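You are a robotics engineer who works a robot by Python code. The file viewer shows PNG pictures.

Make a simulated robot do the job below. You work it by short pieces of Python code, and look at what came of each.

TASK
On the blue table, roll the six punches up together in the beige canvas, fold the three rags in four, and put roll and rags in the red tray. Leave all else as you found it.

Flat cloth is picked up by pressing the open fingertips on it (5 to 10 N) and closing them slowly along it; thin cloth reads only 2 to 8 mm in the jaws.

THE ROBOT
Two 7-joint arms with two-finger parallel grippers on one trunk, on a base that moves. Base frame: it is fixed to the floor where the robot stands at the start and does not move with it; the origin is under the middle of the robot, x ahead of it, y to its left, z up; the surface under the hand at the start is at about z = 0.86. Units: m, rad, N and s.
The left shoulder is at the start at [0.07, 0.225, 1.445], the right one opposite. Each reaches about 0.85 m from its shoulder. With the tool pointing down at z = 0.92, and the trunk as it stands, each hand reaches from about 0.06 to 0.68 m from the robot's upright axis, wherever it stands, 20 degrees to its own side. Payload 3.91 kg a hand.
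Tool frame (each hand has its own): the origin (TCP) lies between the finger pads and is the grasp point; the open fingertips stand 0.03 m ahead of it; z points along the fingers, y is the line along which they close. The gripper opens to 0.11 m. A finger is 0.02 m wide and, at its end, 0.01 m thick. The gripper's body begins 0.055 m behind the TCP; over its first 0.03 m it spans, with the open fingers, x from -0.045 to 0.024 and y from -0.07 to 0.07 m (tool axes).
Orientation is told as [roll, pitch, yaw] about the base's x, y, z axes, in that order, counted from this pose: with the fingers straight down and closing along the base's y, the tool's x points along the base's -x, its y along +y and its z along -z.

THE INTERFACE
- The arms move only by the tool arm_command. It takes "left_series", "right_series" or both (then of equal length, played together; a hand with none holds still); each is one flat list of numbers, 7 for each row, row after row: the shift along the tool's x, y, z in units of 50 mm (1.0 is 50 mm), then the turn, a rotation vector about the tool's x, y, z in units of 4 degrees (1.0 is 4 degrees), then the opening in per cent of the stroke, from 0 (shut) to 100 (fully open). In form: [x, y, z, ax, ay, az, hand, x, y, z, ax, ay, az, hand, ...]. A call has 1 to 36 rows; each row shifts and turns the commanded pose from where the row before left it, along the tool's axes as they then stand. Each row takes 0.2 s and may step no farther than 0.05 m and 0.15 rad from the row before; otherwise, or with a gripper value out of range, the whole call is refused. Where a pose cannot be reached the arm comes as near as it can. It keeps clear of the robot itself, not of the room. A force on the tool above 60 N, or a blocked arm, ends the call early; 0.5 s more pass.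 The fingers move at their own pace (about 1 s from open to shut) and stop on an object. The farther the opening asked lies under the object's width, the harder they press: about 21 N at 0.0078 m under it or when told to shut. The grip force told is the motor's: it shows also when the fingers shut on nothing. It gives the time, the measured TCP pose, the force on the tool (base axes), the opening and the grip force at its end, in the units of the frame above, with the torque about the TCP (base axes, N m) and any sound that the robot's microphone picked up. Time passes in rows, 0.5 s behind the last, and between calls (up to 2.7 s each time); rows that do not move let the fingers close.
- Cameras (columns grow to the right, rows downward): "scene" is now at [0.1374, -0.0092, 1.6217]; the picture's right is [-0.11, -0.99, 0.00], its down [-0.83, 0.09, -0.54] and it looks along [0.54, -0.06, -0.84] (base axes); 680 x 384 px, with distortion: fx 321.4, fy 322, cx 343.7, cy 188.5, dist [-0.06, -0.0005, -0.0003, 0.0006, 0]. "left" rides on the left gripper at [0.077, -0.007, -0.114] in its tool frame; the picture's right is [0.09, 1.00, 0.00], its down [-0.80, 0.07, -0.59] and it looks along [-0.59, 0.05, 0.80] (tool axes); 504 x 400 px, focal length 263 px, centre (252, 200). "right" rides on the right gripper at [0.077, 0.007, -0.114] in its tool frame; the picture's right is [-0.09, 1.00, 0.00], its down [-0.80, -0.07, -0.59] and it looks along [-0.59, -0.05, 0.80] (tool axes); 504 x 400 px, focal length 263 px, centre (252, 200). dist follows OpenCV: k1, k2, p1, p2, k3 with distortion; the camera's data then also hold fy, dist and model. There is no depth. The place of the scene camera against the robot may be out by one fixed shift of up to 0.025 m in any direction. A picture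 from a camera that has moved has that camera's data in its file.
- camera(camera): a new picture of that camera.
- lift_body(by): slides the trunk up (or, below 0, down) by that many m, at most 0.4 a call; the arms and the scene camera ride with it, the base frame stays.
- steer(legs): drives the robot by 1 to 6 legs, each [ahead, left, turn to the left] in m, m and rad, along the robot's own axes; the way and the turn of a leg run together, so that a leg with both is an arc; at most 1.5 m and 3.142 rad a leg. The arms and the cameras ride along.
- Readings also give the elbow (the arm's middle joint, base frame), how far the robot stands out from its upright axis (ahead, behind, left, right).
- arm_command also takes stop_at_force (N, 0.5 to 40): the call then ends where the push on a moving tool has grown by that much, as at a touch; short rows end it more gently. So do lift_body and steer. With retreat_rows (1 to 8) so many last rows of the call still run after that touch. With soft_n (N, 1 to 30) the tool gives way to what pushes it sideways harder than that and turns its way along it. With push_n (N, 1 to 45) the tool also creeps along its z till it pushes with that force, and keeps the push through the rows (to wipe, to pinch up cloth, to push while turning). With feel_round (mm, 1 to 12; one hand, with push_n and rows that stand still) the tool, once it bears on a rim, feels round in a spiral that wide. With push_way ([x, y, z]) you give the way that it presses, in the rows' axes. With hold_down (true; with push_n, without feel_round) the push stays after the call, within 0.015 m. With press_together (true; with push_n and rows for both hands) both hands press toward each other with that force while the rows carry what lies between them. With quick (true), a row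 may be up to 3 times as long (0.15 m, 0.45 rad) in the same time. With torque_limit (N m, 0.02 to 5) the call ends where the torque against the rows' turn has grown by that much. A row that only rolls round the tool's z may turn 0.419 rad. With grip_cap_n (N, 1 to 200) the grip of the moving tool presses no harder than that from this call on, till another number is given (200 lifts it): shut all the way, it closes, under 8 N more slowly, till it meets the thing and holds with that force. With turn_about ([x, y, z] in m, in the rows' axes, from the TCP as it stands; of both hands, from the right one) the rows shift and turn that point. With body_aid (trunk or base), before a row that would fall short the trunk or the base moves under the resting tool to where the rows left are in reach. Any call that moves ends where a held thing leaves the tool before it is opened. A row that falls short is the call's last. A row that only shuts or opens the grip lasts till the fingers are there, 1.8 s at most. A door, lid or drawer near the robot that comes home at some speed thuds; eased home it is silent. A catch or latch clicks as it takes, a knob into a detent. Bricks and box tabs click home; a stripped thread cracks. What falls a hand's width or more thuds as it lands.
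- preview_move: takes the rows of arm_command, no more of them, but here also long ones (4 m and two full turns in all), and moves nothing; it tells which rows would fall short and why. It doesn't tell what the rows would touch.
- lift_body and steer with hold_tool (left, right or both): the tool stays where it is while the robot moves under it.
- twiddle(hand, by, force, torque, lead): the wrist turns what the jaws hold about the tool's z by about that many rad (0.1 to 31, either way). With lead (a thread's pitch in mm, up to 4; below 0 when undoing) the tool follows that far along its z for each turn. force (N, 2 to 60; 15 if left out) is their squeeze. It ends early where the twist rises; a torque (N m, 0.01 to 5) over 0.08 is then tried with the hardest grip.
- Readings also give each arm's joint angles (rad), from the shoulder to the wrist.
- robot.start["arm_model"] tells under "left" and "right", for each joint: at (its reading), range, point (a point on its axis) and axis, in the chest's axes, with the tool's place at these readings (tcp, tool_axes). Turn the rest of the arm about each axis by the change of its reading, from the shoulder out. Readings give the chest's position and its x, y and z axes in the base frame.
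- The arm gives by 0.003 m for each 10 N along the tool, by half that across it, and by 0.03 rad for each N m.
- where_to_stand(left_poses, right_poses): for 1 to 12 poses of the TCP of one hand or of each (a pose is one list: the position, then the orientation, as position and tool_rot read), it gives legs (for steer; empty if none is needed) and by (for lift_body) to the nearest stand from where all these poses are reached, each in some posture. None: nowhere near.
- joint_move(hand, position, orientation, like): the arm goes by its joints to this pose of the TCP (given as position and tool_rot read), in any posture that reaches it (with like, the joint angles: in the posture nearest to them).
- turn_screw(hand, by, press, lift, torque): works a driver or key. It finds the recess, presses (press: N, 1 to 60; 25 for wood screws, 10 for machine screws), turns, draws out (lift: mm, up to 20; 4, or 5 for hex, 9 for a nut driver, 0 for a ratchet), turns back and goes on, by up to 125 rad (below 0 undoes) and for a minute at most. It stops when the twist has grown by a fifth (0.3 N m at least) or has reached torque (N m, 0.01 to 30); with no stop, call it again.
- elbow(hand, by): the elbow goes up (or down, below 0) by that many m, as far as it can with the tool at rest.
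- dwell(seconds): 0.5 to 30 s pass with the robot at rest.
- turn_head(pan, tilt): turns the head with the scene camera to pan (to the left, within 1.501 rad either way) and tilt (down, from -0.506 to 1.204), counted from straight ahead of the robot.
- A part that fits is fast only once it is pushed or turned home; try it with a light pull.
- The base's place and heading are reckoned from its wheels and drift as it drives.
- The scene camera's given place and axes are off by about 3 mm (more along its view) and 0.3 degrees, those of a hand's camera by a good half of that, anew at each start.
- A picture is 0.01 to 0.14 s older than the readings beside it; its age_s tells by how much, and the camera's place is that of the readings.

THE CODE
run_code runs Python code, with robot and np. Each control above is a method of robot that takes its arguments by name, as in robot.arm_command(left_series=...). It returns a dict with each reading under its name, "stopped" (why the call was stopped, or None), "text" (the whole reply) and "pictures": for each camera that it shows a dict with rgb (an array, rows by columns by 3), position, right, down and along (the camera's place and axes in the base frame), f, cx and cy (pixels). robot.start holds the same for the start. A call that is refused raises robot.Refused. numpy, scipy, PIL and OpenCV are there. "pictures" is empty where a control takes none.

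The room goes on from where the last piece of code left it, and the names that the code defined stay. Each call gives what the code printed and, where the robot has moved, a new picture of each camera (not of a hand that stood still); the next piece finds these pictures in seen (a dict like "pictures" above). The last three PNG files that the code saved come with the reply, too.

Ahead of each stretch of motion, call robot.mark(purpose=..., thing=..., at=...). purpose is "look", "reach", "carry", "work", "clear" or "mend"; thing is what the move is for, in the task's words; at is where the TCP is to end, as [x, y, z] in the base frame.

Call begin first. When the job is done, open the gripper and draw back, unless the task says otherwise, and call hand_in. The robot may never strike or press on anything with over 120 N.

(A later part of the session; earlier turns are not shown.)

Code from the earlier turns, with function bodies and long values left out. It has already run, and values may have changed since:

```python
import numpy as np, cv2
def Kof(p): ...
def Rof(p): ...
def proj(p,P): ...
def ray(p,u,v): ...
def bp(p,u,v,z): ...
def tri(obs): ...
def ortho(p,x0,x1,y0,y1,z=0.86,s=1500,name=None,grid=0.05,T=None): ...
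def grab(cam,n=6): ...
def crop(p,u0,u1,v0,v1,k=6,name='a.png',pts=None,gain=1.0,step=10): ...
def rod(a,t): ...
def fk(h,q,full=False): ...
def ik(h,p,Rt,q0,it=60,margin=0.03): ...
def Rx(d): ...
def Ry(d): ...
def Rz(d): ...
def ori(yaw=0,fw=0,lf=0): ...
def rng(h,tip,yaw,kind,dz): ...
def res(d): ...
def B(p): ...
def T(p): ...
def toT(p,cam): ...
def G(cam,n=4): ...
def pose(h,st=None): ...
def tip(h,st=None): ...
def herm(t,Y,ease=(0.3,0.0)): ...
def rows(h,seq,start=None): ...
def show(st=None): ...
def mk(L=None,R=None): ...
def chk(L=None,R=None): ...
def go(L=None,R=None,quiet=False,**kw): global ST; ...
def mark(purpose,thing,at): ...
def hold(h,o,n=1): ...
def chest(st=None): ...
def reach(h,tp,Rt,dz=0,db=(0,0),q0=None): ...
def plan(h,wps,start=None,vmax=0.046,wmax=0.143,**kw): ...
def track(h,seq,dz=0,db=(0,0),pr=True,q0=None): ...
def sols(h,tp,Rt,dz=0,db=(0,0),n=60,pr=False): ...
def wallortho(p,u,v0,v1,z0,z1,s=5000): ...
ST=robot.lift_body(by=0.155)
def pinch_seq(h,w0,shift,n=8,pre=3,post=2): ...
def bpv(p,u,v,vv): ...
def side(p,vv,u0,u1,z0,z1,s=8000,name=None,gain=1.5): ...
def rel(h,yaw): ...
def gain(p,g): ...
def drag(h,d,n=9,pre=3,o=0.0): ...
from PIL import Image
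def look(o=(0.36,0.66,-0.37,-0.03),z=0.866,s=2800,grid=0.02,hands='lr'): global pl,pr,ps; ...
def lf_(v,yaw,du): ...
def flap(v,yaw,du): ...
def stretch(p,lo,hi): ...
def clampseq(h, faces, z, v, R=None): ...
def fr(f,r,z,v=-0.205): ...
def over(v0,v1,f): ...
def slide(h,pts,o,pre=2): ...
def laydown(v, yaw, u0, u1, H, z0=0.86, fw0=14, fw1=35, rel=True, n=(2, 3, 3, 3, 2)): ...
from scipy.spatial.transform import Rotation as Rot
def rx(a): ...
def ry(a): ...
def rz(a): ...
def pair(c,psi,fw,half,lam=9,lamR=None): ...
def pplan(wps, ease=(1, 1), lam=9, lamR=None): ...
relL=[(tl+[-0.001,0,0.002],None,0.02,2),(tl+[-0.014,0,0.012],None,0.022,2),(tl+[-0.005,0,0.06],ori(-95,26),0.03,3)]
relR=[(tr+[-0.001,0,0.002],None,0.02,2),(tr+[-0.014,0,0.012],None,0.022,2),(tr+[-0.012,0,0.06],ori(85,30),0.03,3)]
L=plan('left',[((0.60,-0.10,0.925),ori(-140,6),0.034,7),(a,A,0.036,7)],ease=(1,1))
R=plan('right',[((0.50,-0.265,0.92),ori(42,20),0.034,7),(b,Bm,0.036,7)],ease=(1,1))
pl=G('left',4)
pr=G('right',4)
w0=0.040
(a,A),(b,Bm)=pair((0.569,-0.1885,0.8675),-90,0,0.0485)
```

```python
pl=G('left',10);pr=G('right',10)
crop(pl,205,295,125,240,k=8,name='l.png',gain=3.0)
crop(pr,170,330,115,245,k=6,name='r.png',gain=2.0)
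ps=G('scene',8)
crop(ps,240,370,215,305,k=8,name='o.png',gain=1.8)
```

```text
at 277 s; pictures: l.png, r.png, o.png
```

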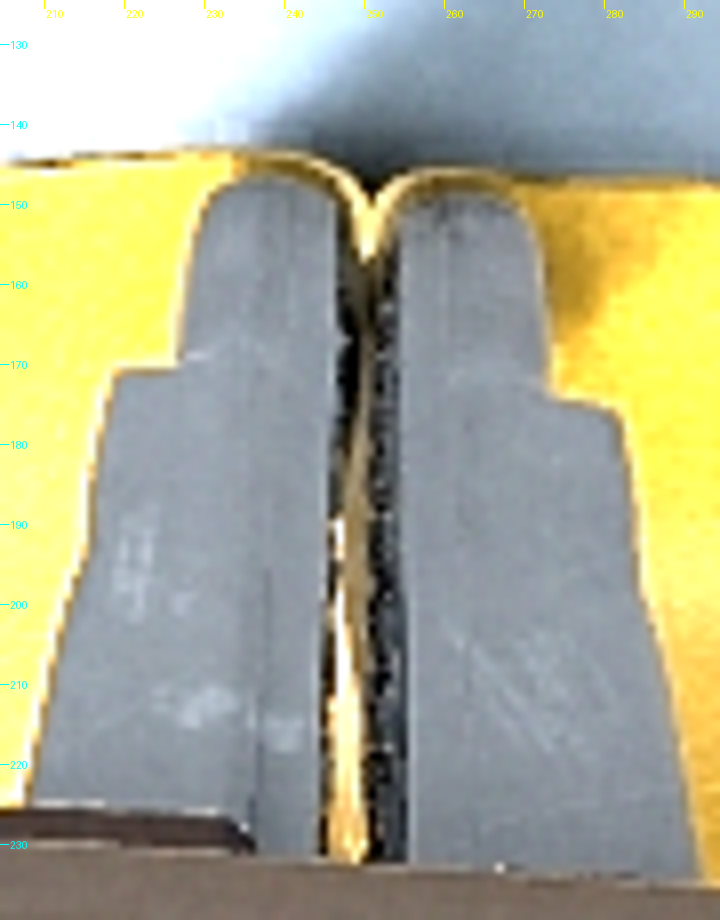

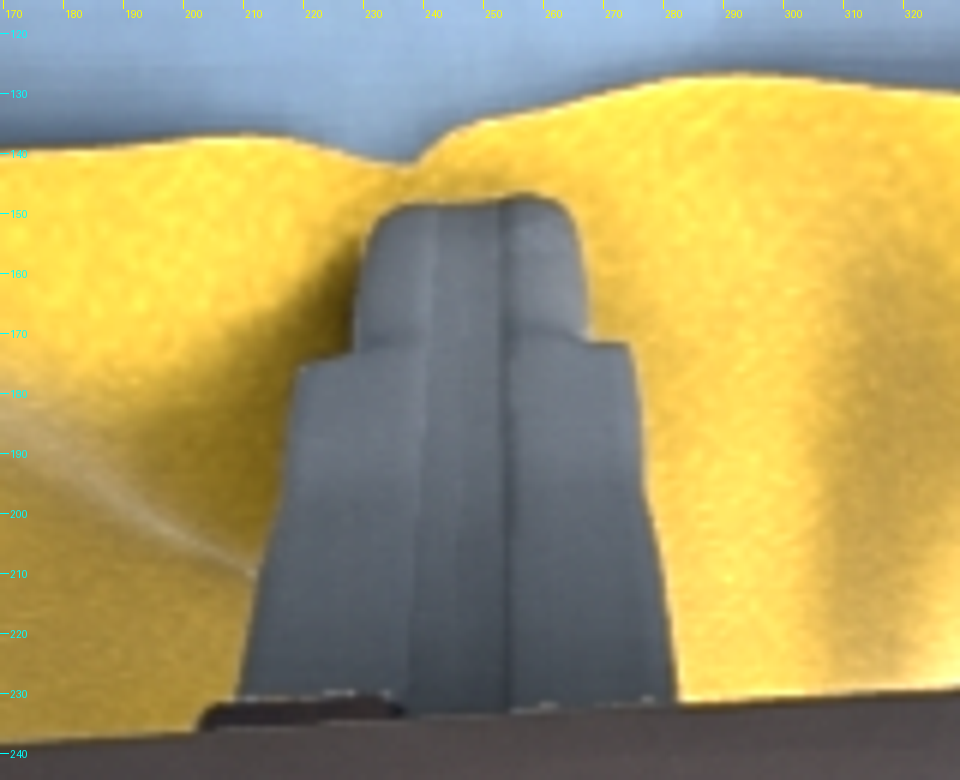

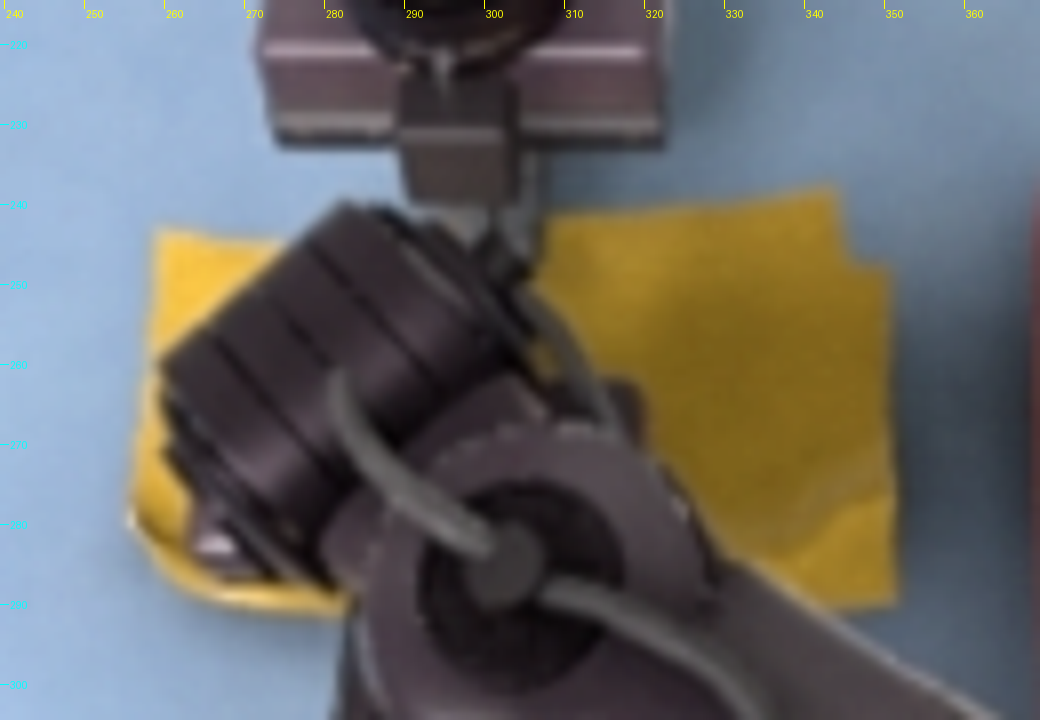

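```python
def unpinch(h,w1,n=7,shift=np.zeros(3)):
    p,Rm=pose(h); return [(p+shift*(i+1)/n,Rm,w1*(i+1)/n) for i in range(n)]
mark('mend','yellow rag',(0.622,-0.1885,0.893))
go(unpinch('left',0.044),unpinch('right',0.044),push_n=7)
tl=tip('left');tr=tip('right')
go(plan('left',[(tl+[0,0,0.03],None,0.044,3)],ease=(1,1)),plan('right',[(tr+[0,0,0.03],None,0.044,3)],ease=(1,1)))
pl=G('left',4);pr=G('right',4)
ortho(pl,0.54,0.70,-0.36,-0.02,z=0.8635,s=2800,name='l.png',grid=0.02)
ortho(pr,0.44,0.60,-0.36,-0.02,z=0.8635,s=2800,name='r.png',grid=0.02)
```

```text
left tip [ 0.6168 -0.1895  0.8633] z [-0.149 -0.001 -0.989] x [ 0.989  0.004 -0.149] open 0.0432 gf 0.0 F [ 0.3 -2.7  4.6] q [ 1.14  0.2  -1.9   0.96 -1.1  -0.01 -0.78]
right tip [ 0.5221 -0.1882  0.8638] z [ 0.156  0.002 -0.988] x [-0.988 -0.003 -0.156] open 0.0436 gf 0.2 F [ 0.5 -2.9  7.7] q [ 0.14 -0.08 -1.    1.28  0.24 -1.33  0.76]
t 282.1 stopped None chest [ 0.156 -0.288  1.444] {'left_mean force': [0.0, -1.2, 7.06], 'right_mean force': [1.63, -1.71, 7.31], "left joints allow a turn about the tool's z of": [2.618, -5.411], "right joints allow a turn about the tool's z of": [0.349, -6.109], 'stops so far': 2}
left tip [ 0.6161 -0.1874  0.8903] z [-0.153 -0.001 -0.988] x [ 0.988  0.004 -0.153] open 0.0439 gf 0.2 F [-0.3 -0.6 -0.8] q [ 1.18  0.26 -1.87  1.07 -1.15 -0.03 -0.73]
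right tip [ 0.5217 -0.1891  0.891 ] z [ 0.156 -0.004 -0.988] x [-0.988 -0.003 -0.156] open 0.0442 gf 0.2 F [ 0.4 -1.  -0.2] q [ 0.15 -0.05 -1.02  1.38  0.26 -1.42  0.76]
t 283.2 stopped None chest [ 0.158 -0.287  1.444] {"left joints allow a turn about the tool's z of": [2.618, -4.189], "right joints allow a turn about the tool's z of": [0.698, -6.283], 'stops so far': 2}
at 283 s; pictures: scene, right, left, l.png, r.png
```

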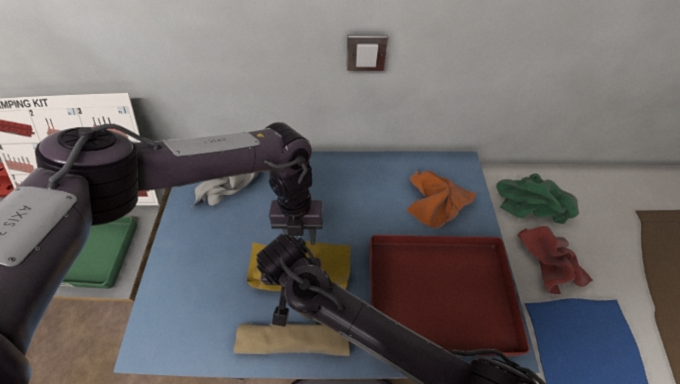

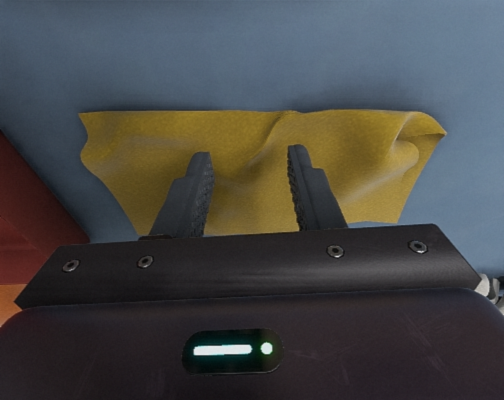

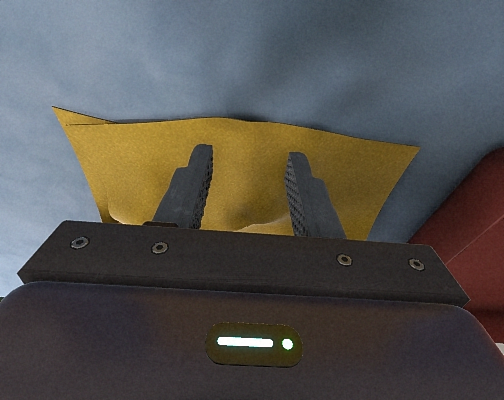

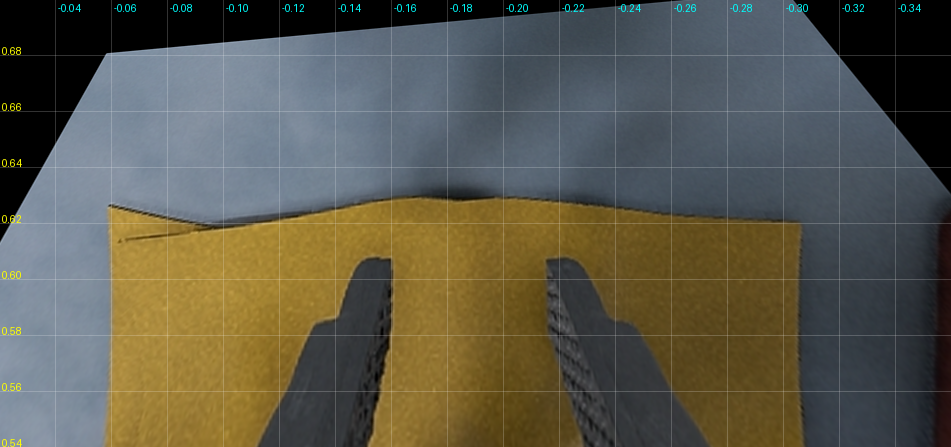

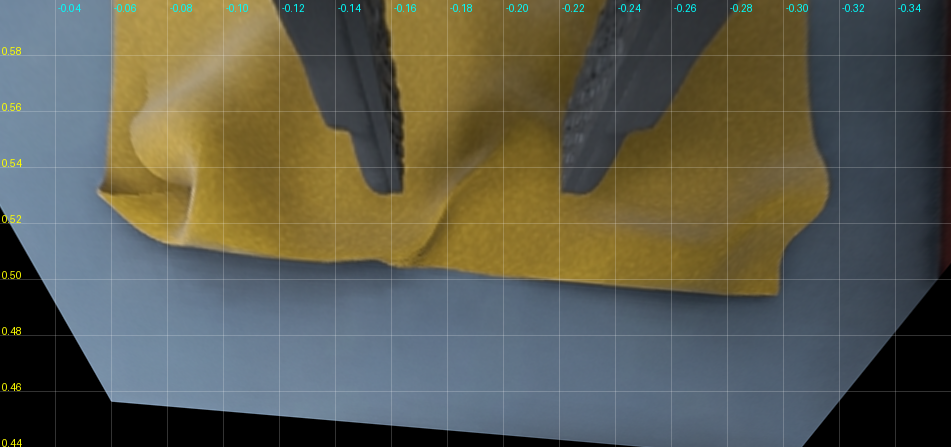

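```python
w0=0.050
L=plan('left',[((0.6185,-0.1825,0.8675),ori(-180,-8),w0,4)],ease=(1,1))
R=plan('right',[((0.527,-0.1805,0.8665),ori(0,1),w0,4)],ease=(1,1))
track('right',R); print(chk(L,R)['text'])
mark('mend','yellow rag',(0.622,-0.1825,0.893))
go(L,R,quiet=True)
print(ST['stopped'],np.round(tip('left'),4),np.round(tip('right'),4))
if ST['stopped'] is None:
    go(pinch_seq('left',w0,np.zeros(3),n=11,pre=2),pinch_seq('right',w0,np.zeros(3),n=11,pre=2),push_n=10)
look(o=(0.44,0.70,-0.36,-0.02),z=0.863,s=2800)
```

```text
right min J6 -1.42 max err 0.0 last [ 0.16 -0.2  -0.83  1.17  0.17 -1.41  0.69  0.01]
left 4 rows; max step 0.006 m 0.004 rad
right 4 rows; max step 0.007 m 0.038 rad
every row is in reach
every row is in reach
None [ 0.6186 -0.1833  0.868 ] [ 0.5272 -0.1801  0.8663]
left tip [ 0.6185 -0.1842  0.8629] z [-0.138 -0.002 -0.99 ] x [ 0.99  -0.01  -0.138] open 0.0032 gf 3.9 F [-0.   0.2 10. ] q [ 1.14  0.22 -1.9   0.97 -1.08 -0.03 -0.79]
right tip [ 0.5288 -0.1787  0.8623] z [ 0.023  0.003 -1.   ] x [-1.    -0.    -0.023] open 0.0066 gf 4.9 F [0.3 0.3 9.3] q [ 0.44 -0.13 -0.96  1.01 -0.9  -1.23  1.81]
t 294.8 stopped None chest [ 0.156 -0.288  1.445] {'left_mean force': [-0.08, 0.06, 9.56], 'right_mean force': [-0.12, 0.03, 9.62], "left joints allow a turn about the tool's z of": [2.618, -2.443], "right joints allow a turn about the tool's z of": [0.0, -2.443], 'stops so far': 2}
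at 295 s; pictures: scene, right, left, o.png, l.png, r.png
```

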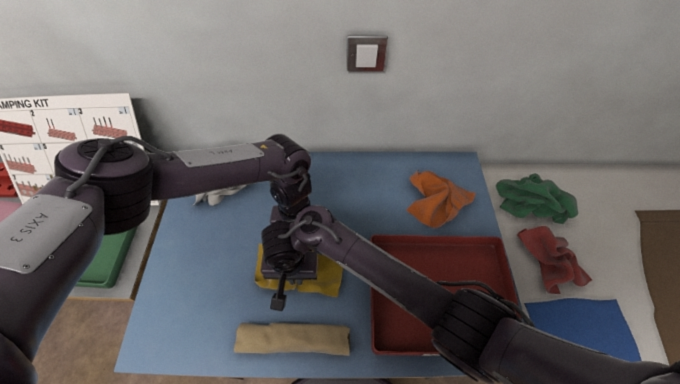

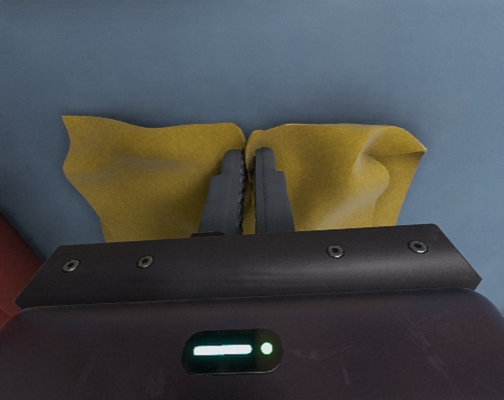

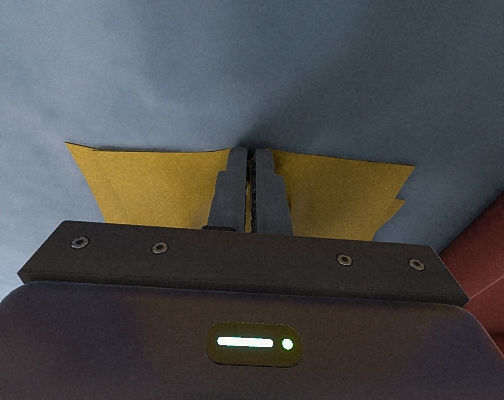

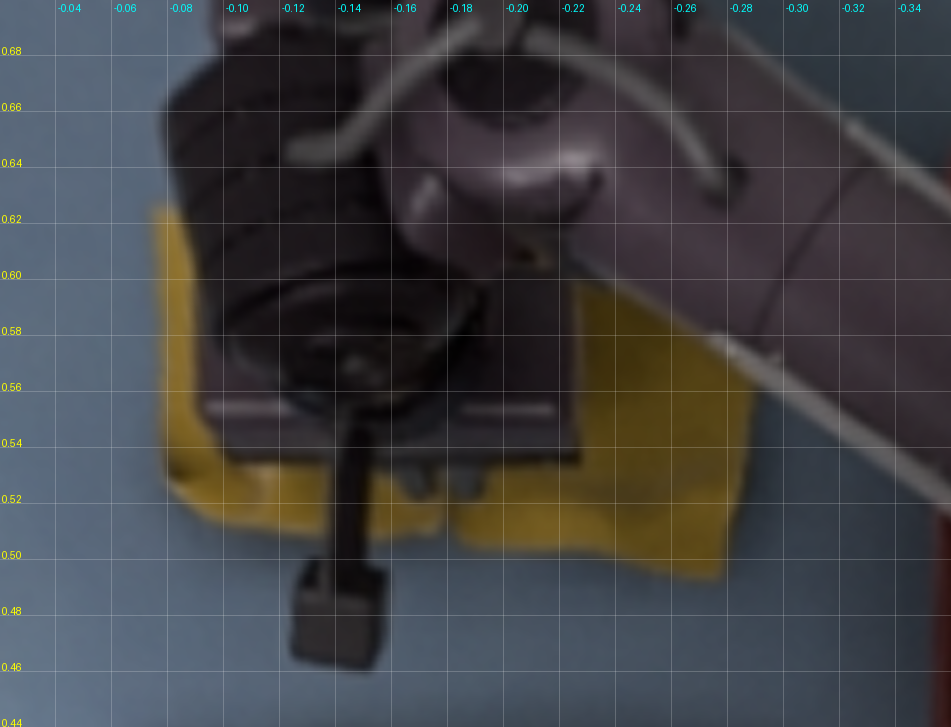

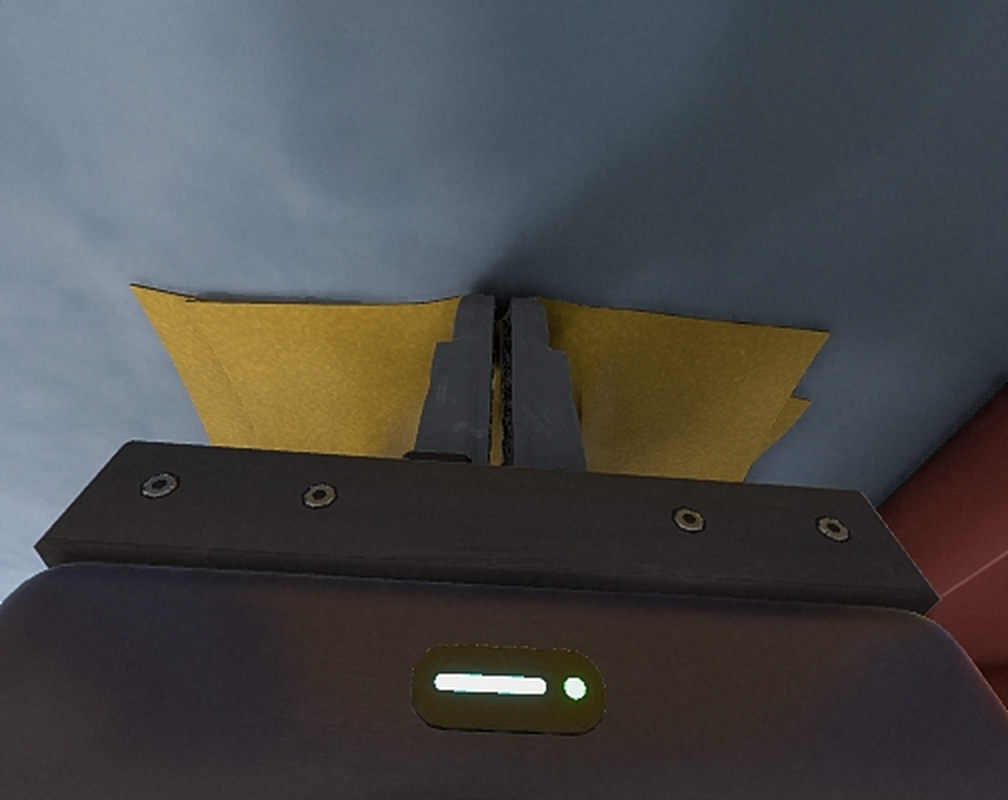

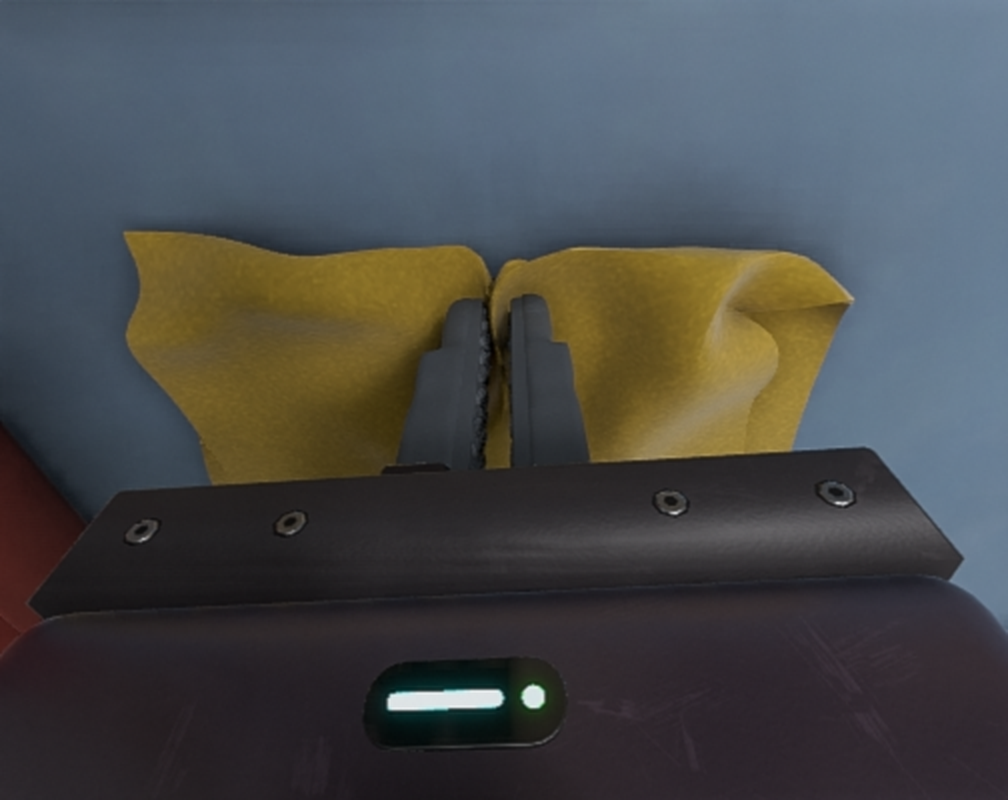

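```python
def rigid(wps,ref=None):
    # wps: (centre xyz, dpsi deg, pitch deg about the line between the hands (fw), spread m, open, n)
    if ref is None: ref=(tip('left'),pose('left')[1],tip('right'),pose('right')[1])
    a,A,b,Bm=ref; c0=(a+b)/2; ax=a-b; ax[2]=0; ax/=np.linalg.norm(ax)
    Lw=[];Rw=[]
    for c,dpsi,fw,sp,o,n in wps:
        M=rz(dpsi)@Rot.from_rotvec(-np.radians(fw)*ax).as_matrix(); c=np.array(c,float)
        Lw.append((c+M@(a-c0+ax*sp/2),M@A,o,n)); Rw.append((c+M@(b-c0-ax*sp/2),M@Bm,o,n))
    return Lw,Rw
ref=(tip('left'),pose('left')[1],tip('right'),pose('right')[1])
c0=(ref[0]+ref[2])/2; print(c0, np.degrees(np.arctan2(*(ref[0]-ref[2])[[1,0]])))
W1=[((c0[0],c0[1],0.90),0,0,0,0.0,3),((c0[0]+0.01,c0[1]-0.005,0.985),8,0,0.002,0.0,5),((0.68,-0.235,1.0),50,8,0.002,0.0,7),((0.785,-0.262,0.99),93,16,0.002,0.0,7)]
Lw,Rw=rigid(W1,ref)
L=plan('left',Lw,ease=(1,1));R=plan('right',Rw,ease=(1,1)); print(len(L),len(R))
track('left',L);track('right',R); print(chk(L,R)['text'])
```

```text
[ 0.5736552  -0.18146527  0.86259671] -3.5364274063345578
22 22
left min J6 -0.34 max err 0.2 last [ 1.17  0.31 -1.46  0.99 -1.01 -0.34  0.54  0.01]
right min J6 -1.64 max err 26.9 last [ 0.93  0.04 -0.87  0.8  -1.03 -0.95  0.06  0.04]
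left 22 rows; max step 0.021 m 0.127 rad
right 22 rows; max step 0.024 m 0.127 rad
right hand would fall short: row 6 (row 6: the arm would meet the other arm; short by 0.012 m and 0.017 rad; another posture of the arm reaches the last pose; with body_aid the robot looks for a place from which the rows are in reach)
right hand would fall short: row 6 (row 6: the arm would meet the other arm; short by 0.012 m and 0.017 rad; another posture of the arm reaches the last pose; with body_aid the robot looks for a place from which the rows are in reach)
at 295 s; pictures: scene
```

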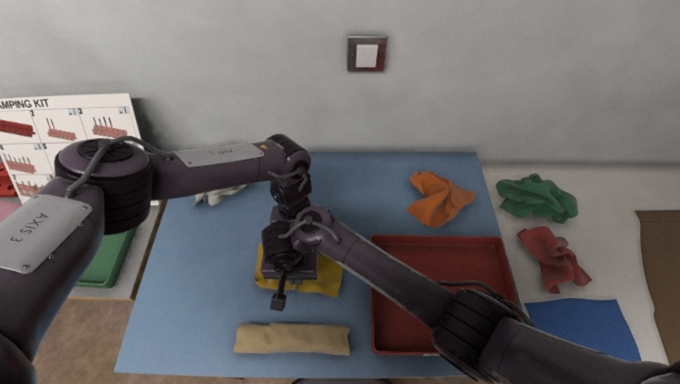

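```python
def rigid(wps,ref=None):
    # wps: (centre, dpsi, fw, spread, open, n, extra outward lean L, R)
    if ref is None: ref=(tip('left'),pose('left')[1],tip('right'),pose('right')[1])
    a,A,b,Bm=ref; c0=(a+b)/2; ax=a-b; ax[2]=0; ax/=np.linalg.norm(ax); nrm=np.cross(ax,[0,0,1.0])
    Lw=[];Rw=[]
    for w in wps:
        c,dpsi,fw,sp,o,n=w[:6]; eL,eR=(w[6],w[7]) if len(w)>6 else (0,0)
        M=rz(dpsi)@Rot.from_rotvec(-np.radians(fw)*ax).as_matrix(); c=np.array(c,float)
        Lw.append((c+M@(a-c0+ax*sp/2),M@Rot.from_rotvec(-np.radians(eL)*nrm).as_matrix()@A,o,n))
        Rw.append((c+M@(b-c0-ax*sp/2),M@Rot.from_rotvec(np.radians(eR)*nrm).as_matrix()@Bm,o,n))
    return Lw,Rw
W1=[((c0[0],c0[1],0.90),0,0,0,0.0,3,1,8),((c0[0]+0.01,c0[1]-0.005,0.985),8,-2,0.002,0.0,5,3,15),((0.68,-0.235,1.0),50,6,0.002,0.0,7,3,15),((0.785,-0.262,0.99),93,16,0.002,0.0,7,2,10)]
Lw,Rw=rigid(W1,ref)
print(np.round(Lw[1][1][:,2],2),np.round(Rw[1][1][:,2],2),np.round(Lw[3][1][:,2],2),np.round(Rw[3][1][:,2],2))
L=plan('left',Lw,ease=(1,1));R=plan('right',Rw,ease=(1,1)); print(len(L),len(R))
track('left',L);track('right',R); print(chk(L,R)['text'])
```

```text
[-0.19  0.01 -0.98] [ 0.28  0.06 -0.96] [ 0.28 -0.17 -0.94] [ 0.27  0.19 -0.94]
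22 22
left min J6 -0.31 max err 0.2 last [ 1.16  0.33 -1.45  1.   -0.99 -0.31  0.52  0.01]
right min J6 -1.54 max err 0.3 last [ 0.96  0.17 -0.99  0.88 -1.05 -0.65  0.14  0.04]
left 22 rows; max step 0.021 m 0.127 rad
right 22 rows; max step 0.025 m 0.124 rad
every row is in reach
every row is in reach
at 295 s; pictures: scene
```

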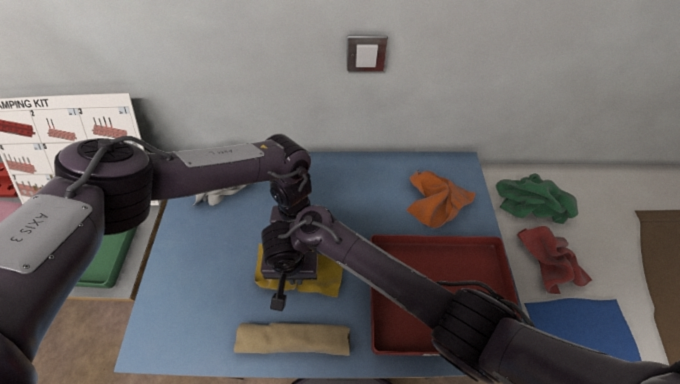

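```python
mark('work','yellow rag',(0.777,-0.217,1.018))
go(L,R)
look(o=(0.62,0.96,-0.42,-0.10),z=0.92,s=2800)
```

```text
left tip [ 0.7857 -0.2144  0.9843] z [ 0.28  -0.168 -0.945] x [ 0.004  0.985 -0.174] open 0.003 gf 4.2 F [-1.6 -1.  -1.5] q [ 1.23  0.35 -1.59  1.06 -0.94 -0.25  0.62]
right tip [ 0.7853 -0.31    0.9829] z [ 0.26   0.197 -0.945] x [ 0.107 -0.979 -0.175] open 0.0027 gf 20.8 F [1.  1.5 0.2] q [ 0.87  0.15 -0.82  0.92 -1.04 -0.78  0.02]
t 300.2 stopped None chest [ 0.16  -0.288  1.444] {"left joints allow a turn about the tool's z of": [4.189, -4.189], "right joints allow a turn about the tool's z of": [2.967, -4.189], 'stops so far': 2}
at 301 s; pictures: scene, right, left, o.png, l.png, r.png
```

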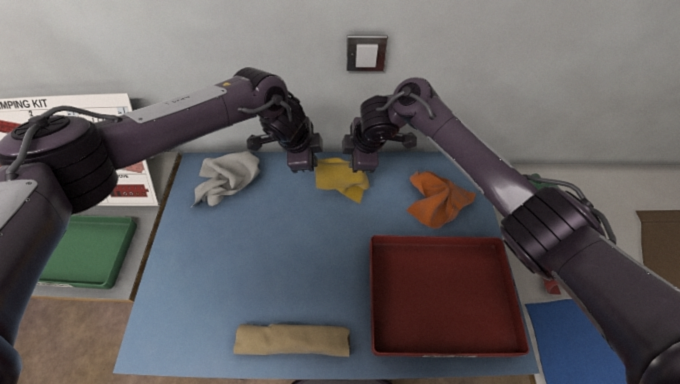

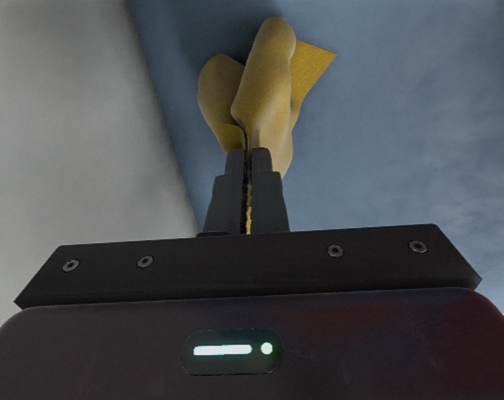

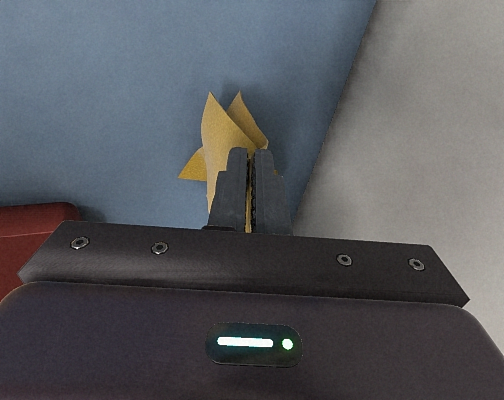

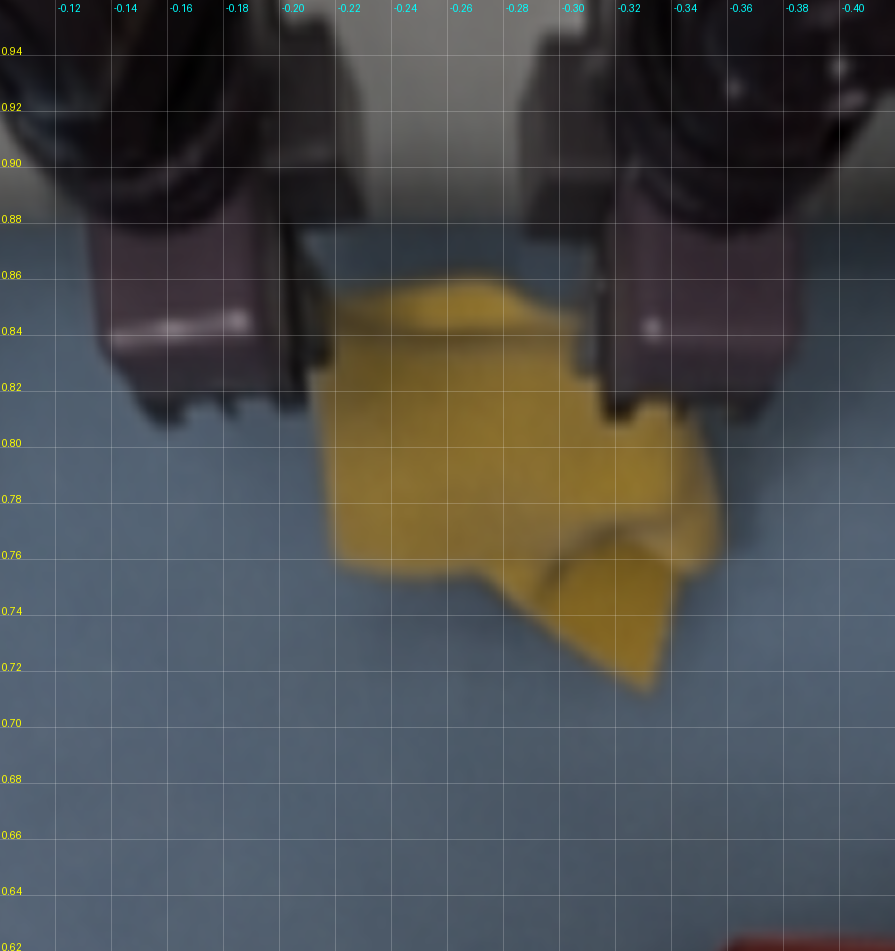

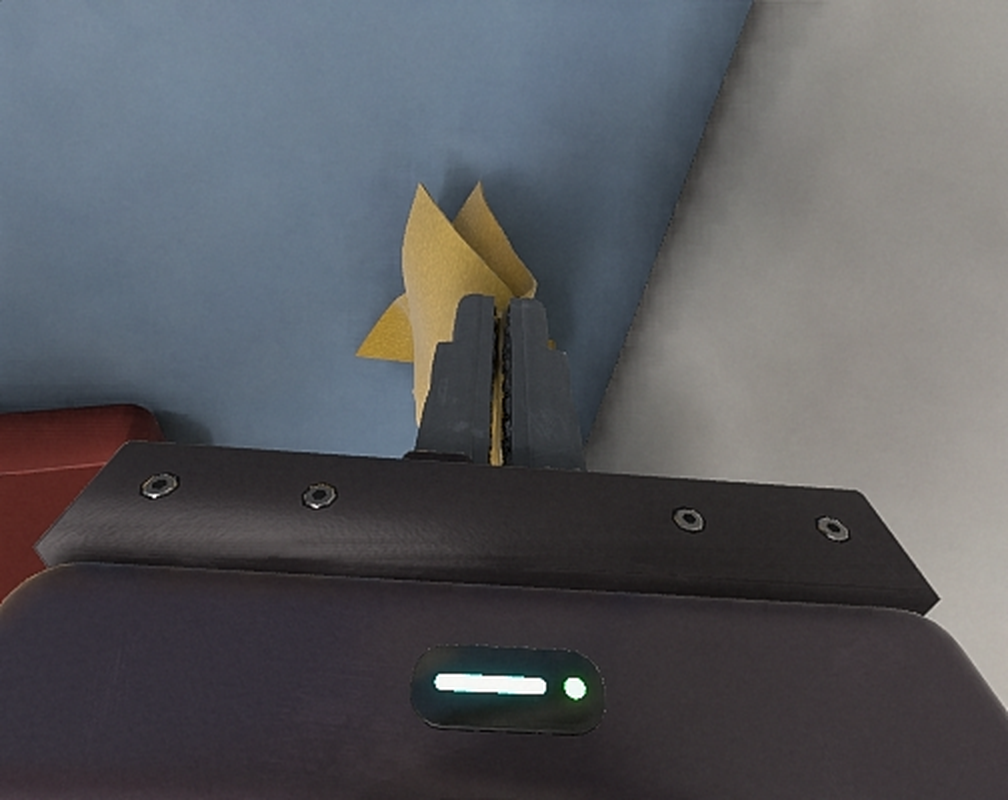

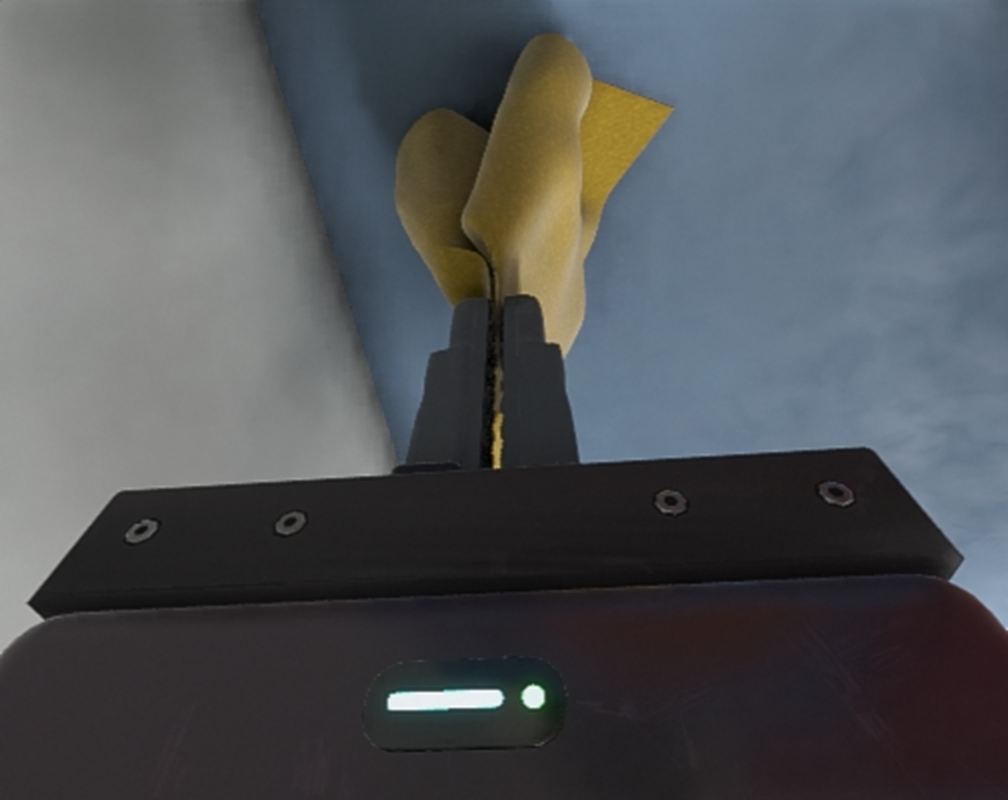

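```python
tr=tip('right');tl=tip('left')
R=plan('right',[(tr,None,0.03,2),(tr+[-0.02,-0.04,0.03],None,0.04,3),((0.62,-0.42,1.02),ori(90,35,15),0.04,8)],ease=(0,1))
L=plan('left',[(tl,None,0.0,3),(tl+[-0.01,0.0,0.03],None,0.0,2),((0.69,-0.17,1.145),ori(-90,35,-10),0.0,8)],ease=(0,1))
print(len(L),len(R));track('left',L);track('right',R); print(chk(L,R)['text'])
mark('mend','yellow rag',(0.673,-0.165,1.17))
go(L,R)
ps=G('scene',6);pl=G('left',4);pr=G('right',4)
crop(ps,240,360,100,240,k=7,name='o.png',gain=1.6)
Image.fromarray(np.clip(pl['rgb'],0,255).astype(np.uint8)).resize((1008,800),Image.LANCZOS).save('l.png')
```

```text
13 13
left min J6 -0.65 max err 0.2 last [ 1.34  0.86 -1.48  2.03 -1.09 -0.65  1.02  0.01]
right min J6 -0.87 max err 0.1 last [ 0.18  0.9  -0.77  2.08 -0.47 -0.86  0.1   0.1 ]
left 13 rows; max step 0.022 m 0.055 rad
right 13 rows; max step 0.024 m 0.063 rad
every row is in reach
every row is in reach
left tip [ 0.6878 -0.1699  1.1459] z [ 0.57  -0.145 -0.809] x [ 0.002  0.985 -0.175] open 0.003 gf 4.0 F [-1.  -0.8 -1.3] q [ 1.33  0.86 -1.47  2.04 -1.1  -0.65  1.02]
right tip [ 0.6167 -0.4191  1.0213] z [ 0.572  0.208 -0.793] x [ 0.    -0.967 -0.253] open 0.0404 gf 0.1 F [ 1.5 -0.5  1.3] q [ 0.19  0.91 -0.78  2.09 -0.47 -0.88  0.11]
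t 304.7 stopped None chest [ 0.157 -0.289  1.444] {"left joints allow a turn about the tool's z of": [4.363, -2.094], "right joints allow a turn about the tool's z of": [3.316, -3.491], 'stops so far': 2}
at 307 s; pictures: scene, right, left, o.png, l.png
```

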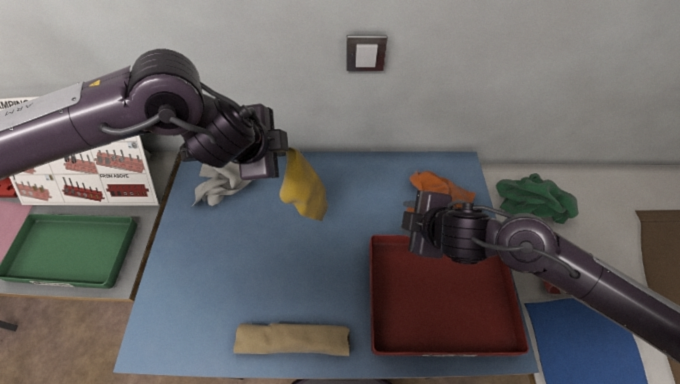

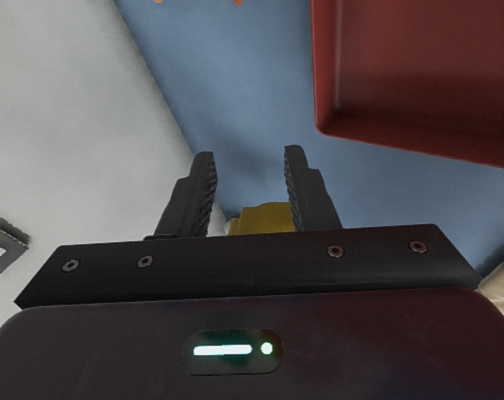

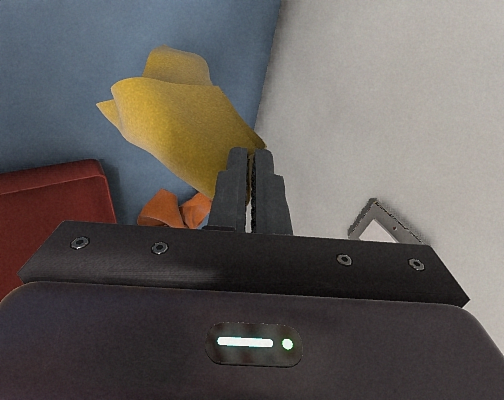

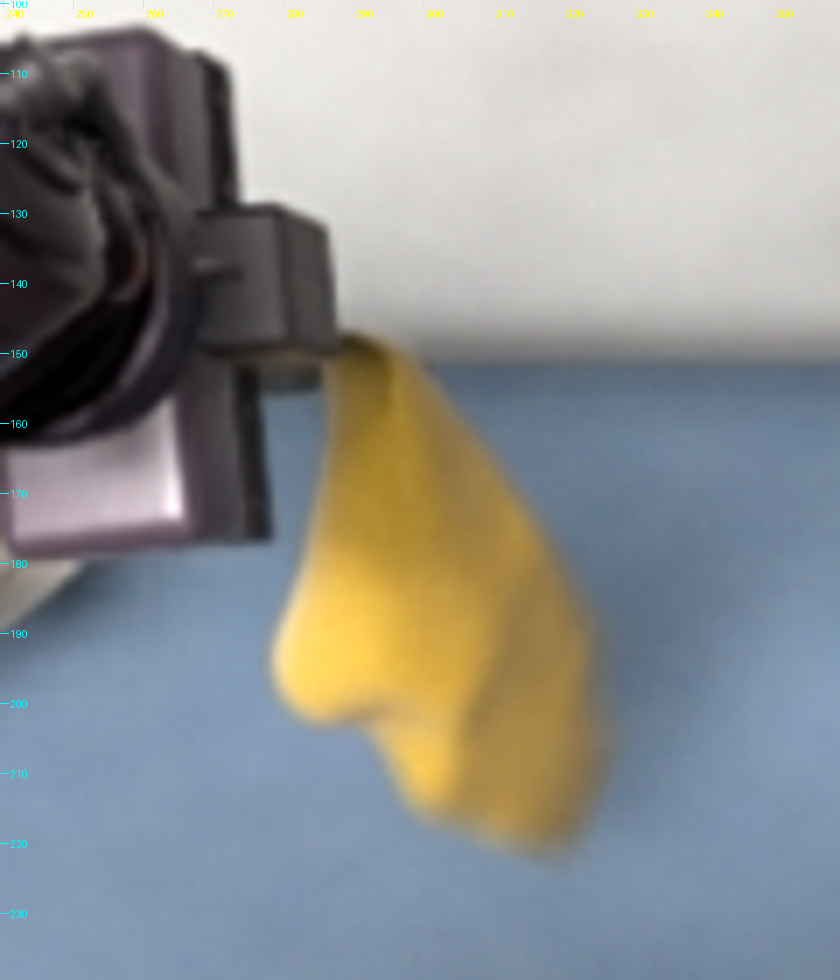

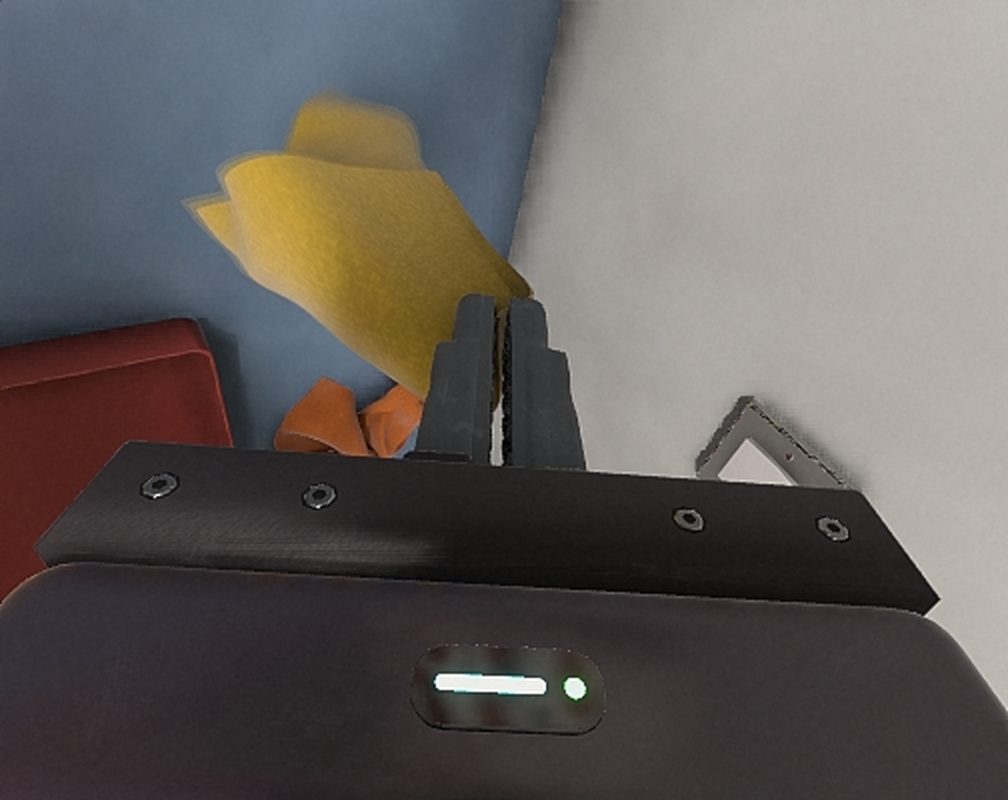

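```python
ps=G('scene',8);pl=G('left',4);pr=G('right',4)
crop(ps,260,345,135,235,k=9,name='o.png',gain=1.5)
crop(pl,80,290,30,215,k=5,name='l.png',gain=1.5)
crop(pr,200,320,180,245,k=7,name='r.png',gain=1.8)
print(pl['position'],ps['position'])
```

```text
[ 0.60085607 -0.0743163   1.2457    ] [ 0.29281824 -0.29417472  1.6155    ]
at 310 s; pictures: o.png, l.png, r.png
```

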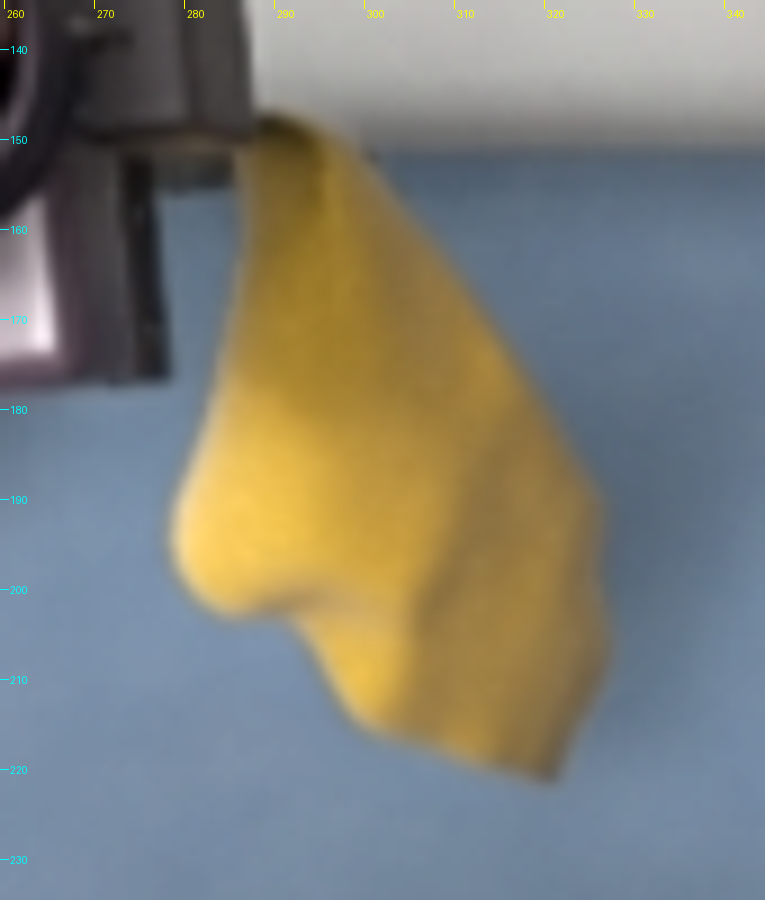

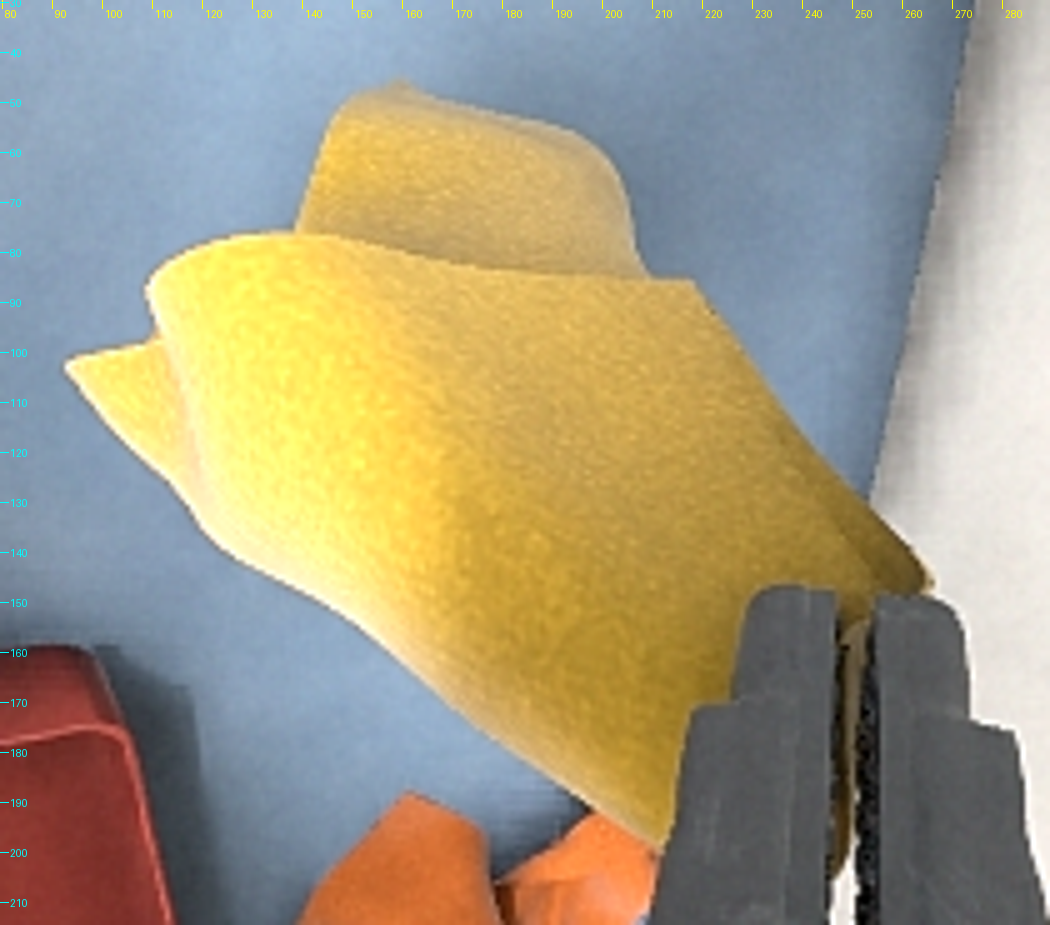

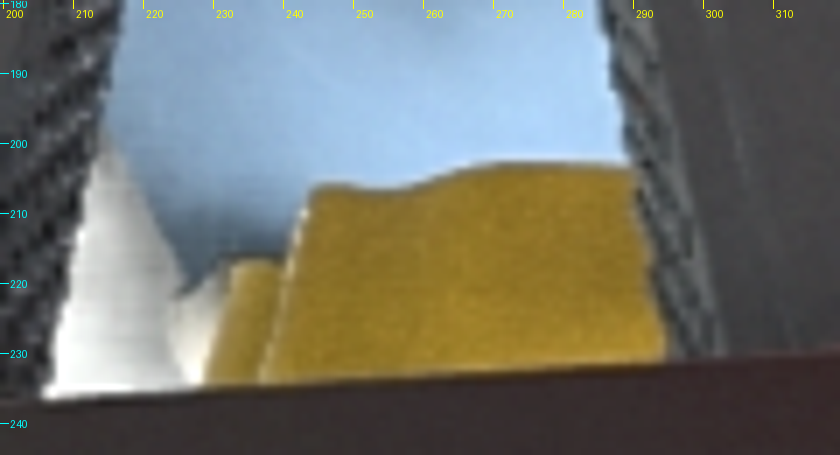

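```python
print(tri([(ps,321.5,221.7),(pl,92.5,103)]))
def atdist(p,px,c,d):
    o=p['position']; a=bp(p,px[0],px[1],0.86)-o; a/=np.linalg.norm(a)
    w=o-c; b=w@a; disc=b*b-(w@w-d*d)
    return np.round(o+a*(-b+np.sqrt(max(disc,0))),3)
tl=tip('left')
for name,px,d in [('C4?',(160,45.5),0.265),('C1',(218.5,85.5),0.11),('bulge',(109,87),0.15),('C4 side',(195,56),0.22)]:
    q=atdist(pl,px,tl,d); print(name,q,np.round(proj(ps,q),1))
```

```text
(array([ 0.6386886 , -0.23507342,  0.940336  ]), [array([-2.4,  3.5]), array([9.5, 5.5])])
C4? [ 0.726 -0.189  0.884] [304.6 205.3]
C1 [ 0.722 -0.171  1.041] [289.3 170.9]
bulge [ 0.64  -0.183  1.005] [293.5 210.9]
C4 side [ 0.749 -0.184  0.935] [301.3 187.3]
at 310 s; pictures: none, as the robot has not moved
```

```python
L=plan('left',[((0.705,-0.155,1.125),ori(-30,30),0.0,9),((0.67,-0.152,1.075),ori(-25,28),0.0,4),((0.57,-0.15,0.975),ori(-20,26),0.0,6),((0.50,-0.15,0.905),ori(-15,25),0.0,5),((0.468,-0.15,0.880),ori(-15,25),0.0,3)],ease=(1,1))
print(len(L));track('left',L); print(chk(L,None)['text'])
mark('mend','yellow rag',(0.455,-0.15,0.907))
go(L,None)
look(o=(0.42,0.82,-0.36,0.04),z=0.863,s=2400)
```

```text
27
left min J6 -1.07 max err 0.3 last [ 0.87  0.8  -2.07  1.95 -0.12 -1.07  1.75  0.03]
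left 27 rows; max step 0.025 m 0.132 rad
every row is in reach
every row is in reach
left tip [ 0.4699 -0.1519  0.8789] z [ 0.425  0.    -0.905] x [-0.875  0.254 -0.411] open 0.003 gf 3.8 F [ 0.7 -0.6 -1.9] q [ 0.9   0.78 -2.11  1.95 -0.12 -1.07  1.79]
right tip [ 0.6172 -0.419   1.021 ] z [ 0.572  0.208 -0.793] x [ 0.    -0.967 -0.253] open 0.0404 gf 0.2 F [ 1.2 -1.   1.2] q [ 0.19  0.91 -0.78  2.09 -0.47 -0.87  0.11]
t 316.8 stopped None chest [ 0.156 -0.289  1.445] {"left joints allow a turn about the tool's z of": [5.585, -3.491], 'stops so far': 2}
at 317 s; pictures: scene, left, o.png, l.png, r.png
```

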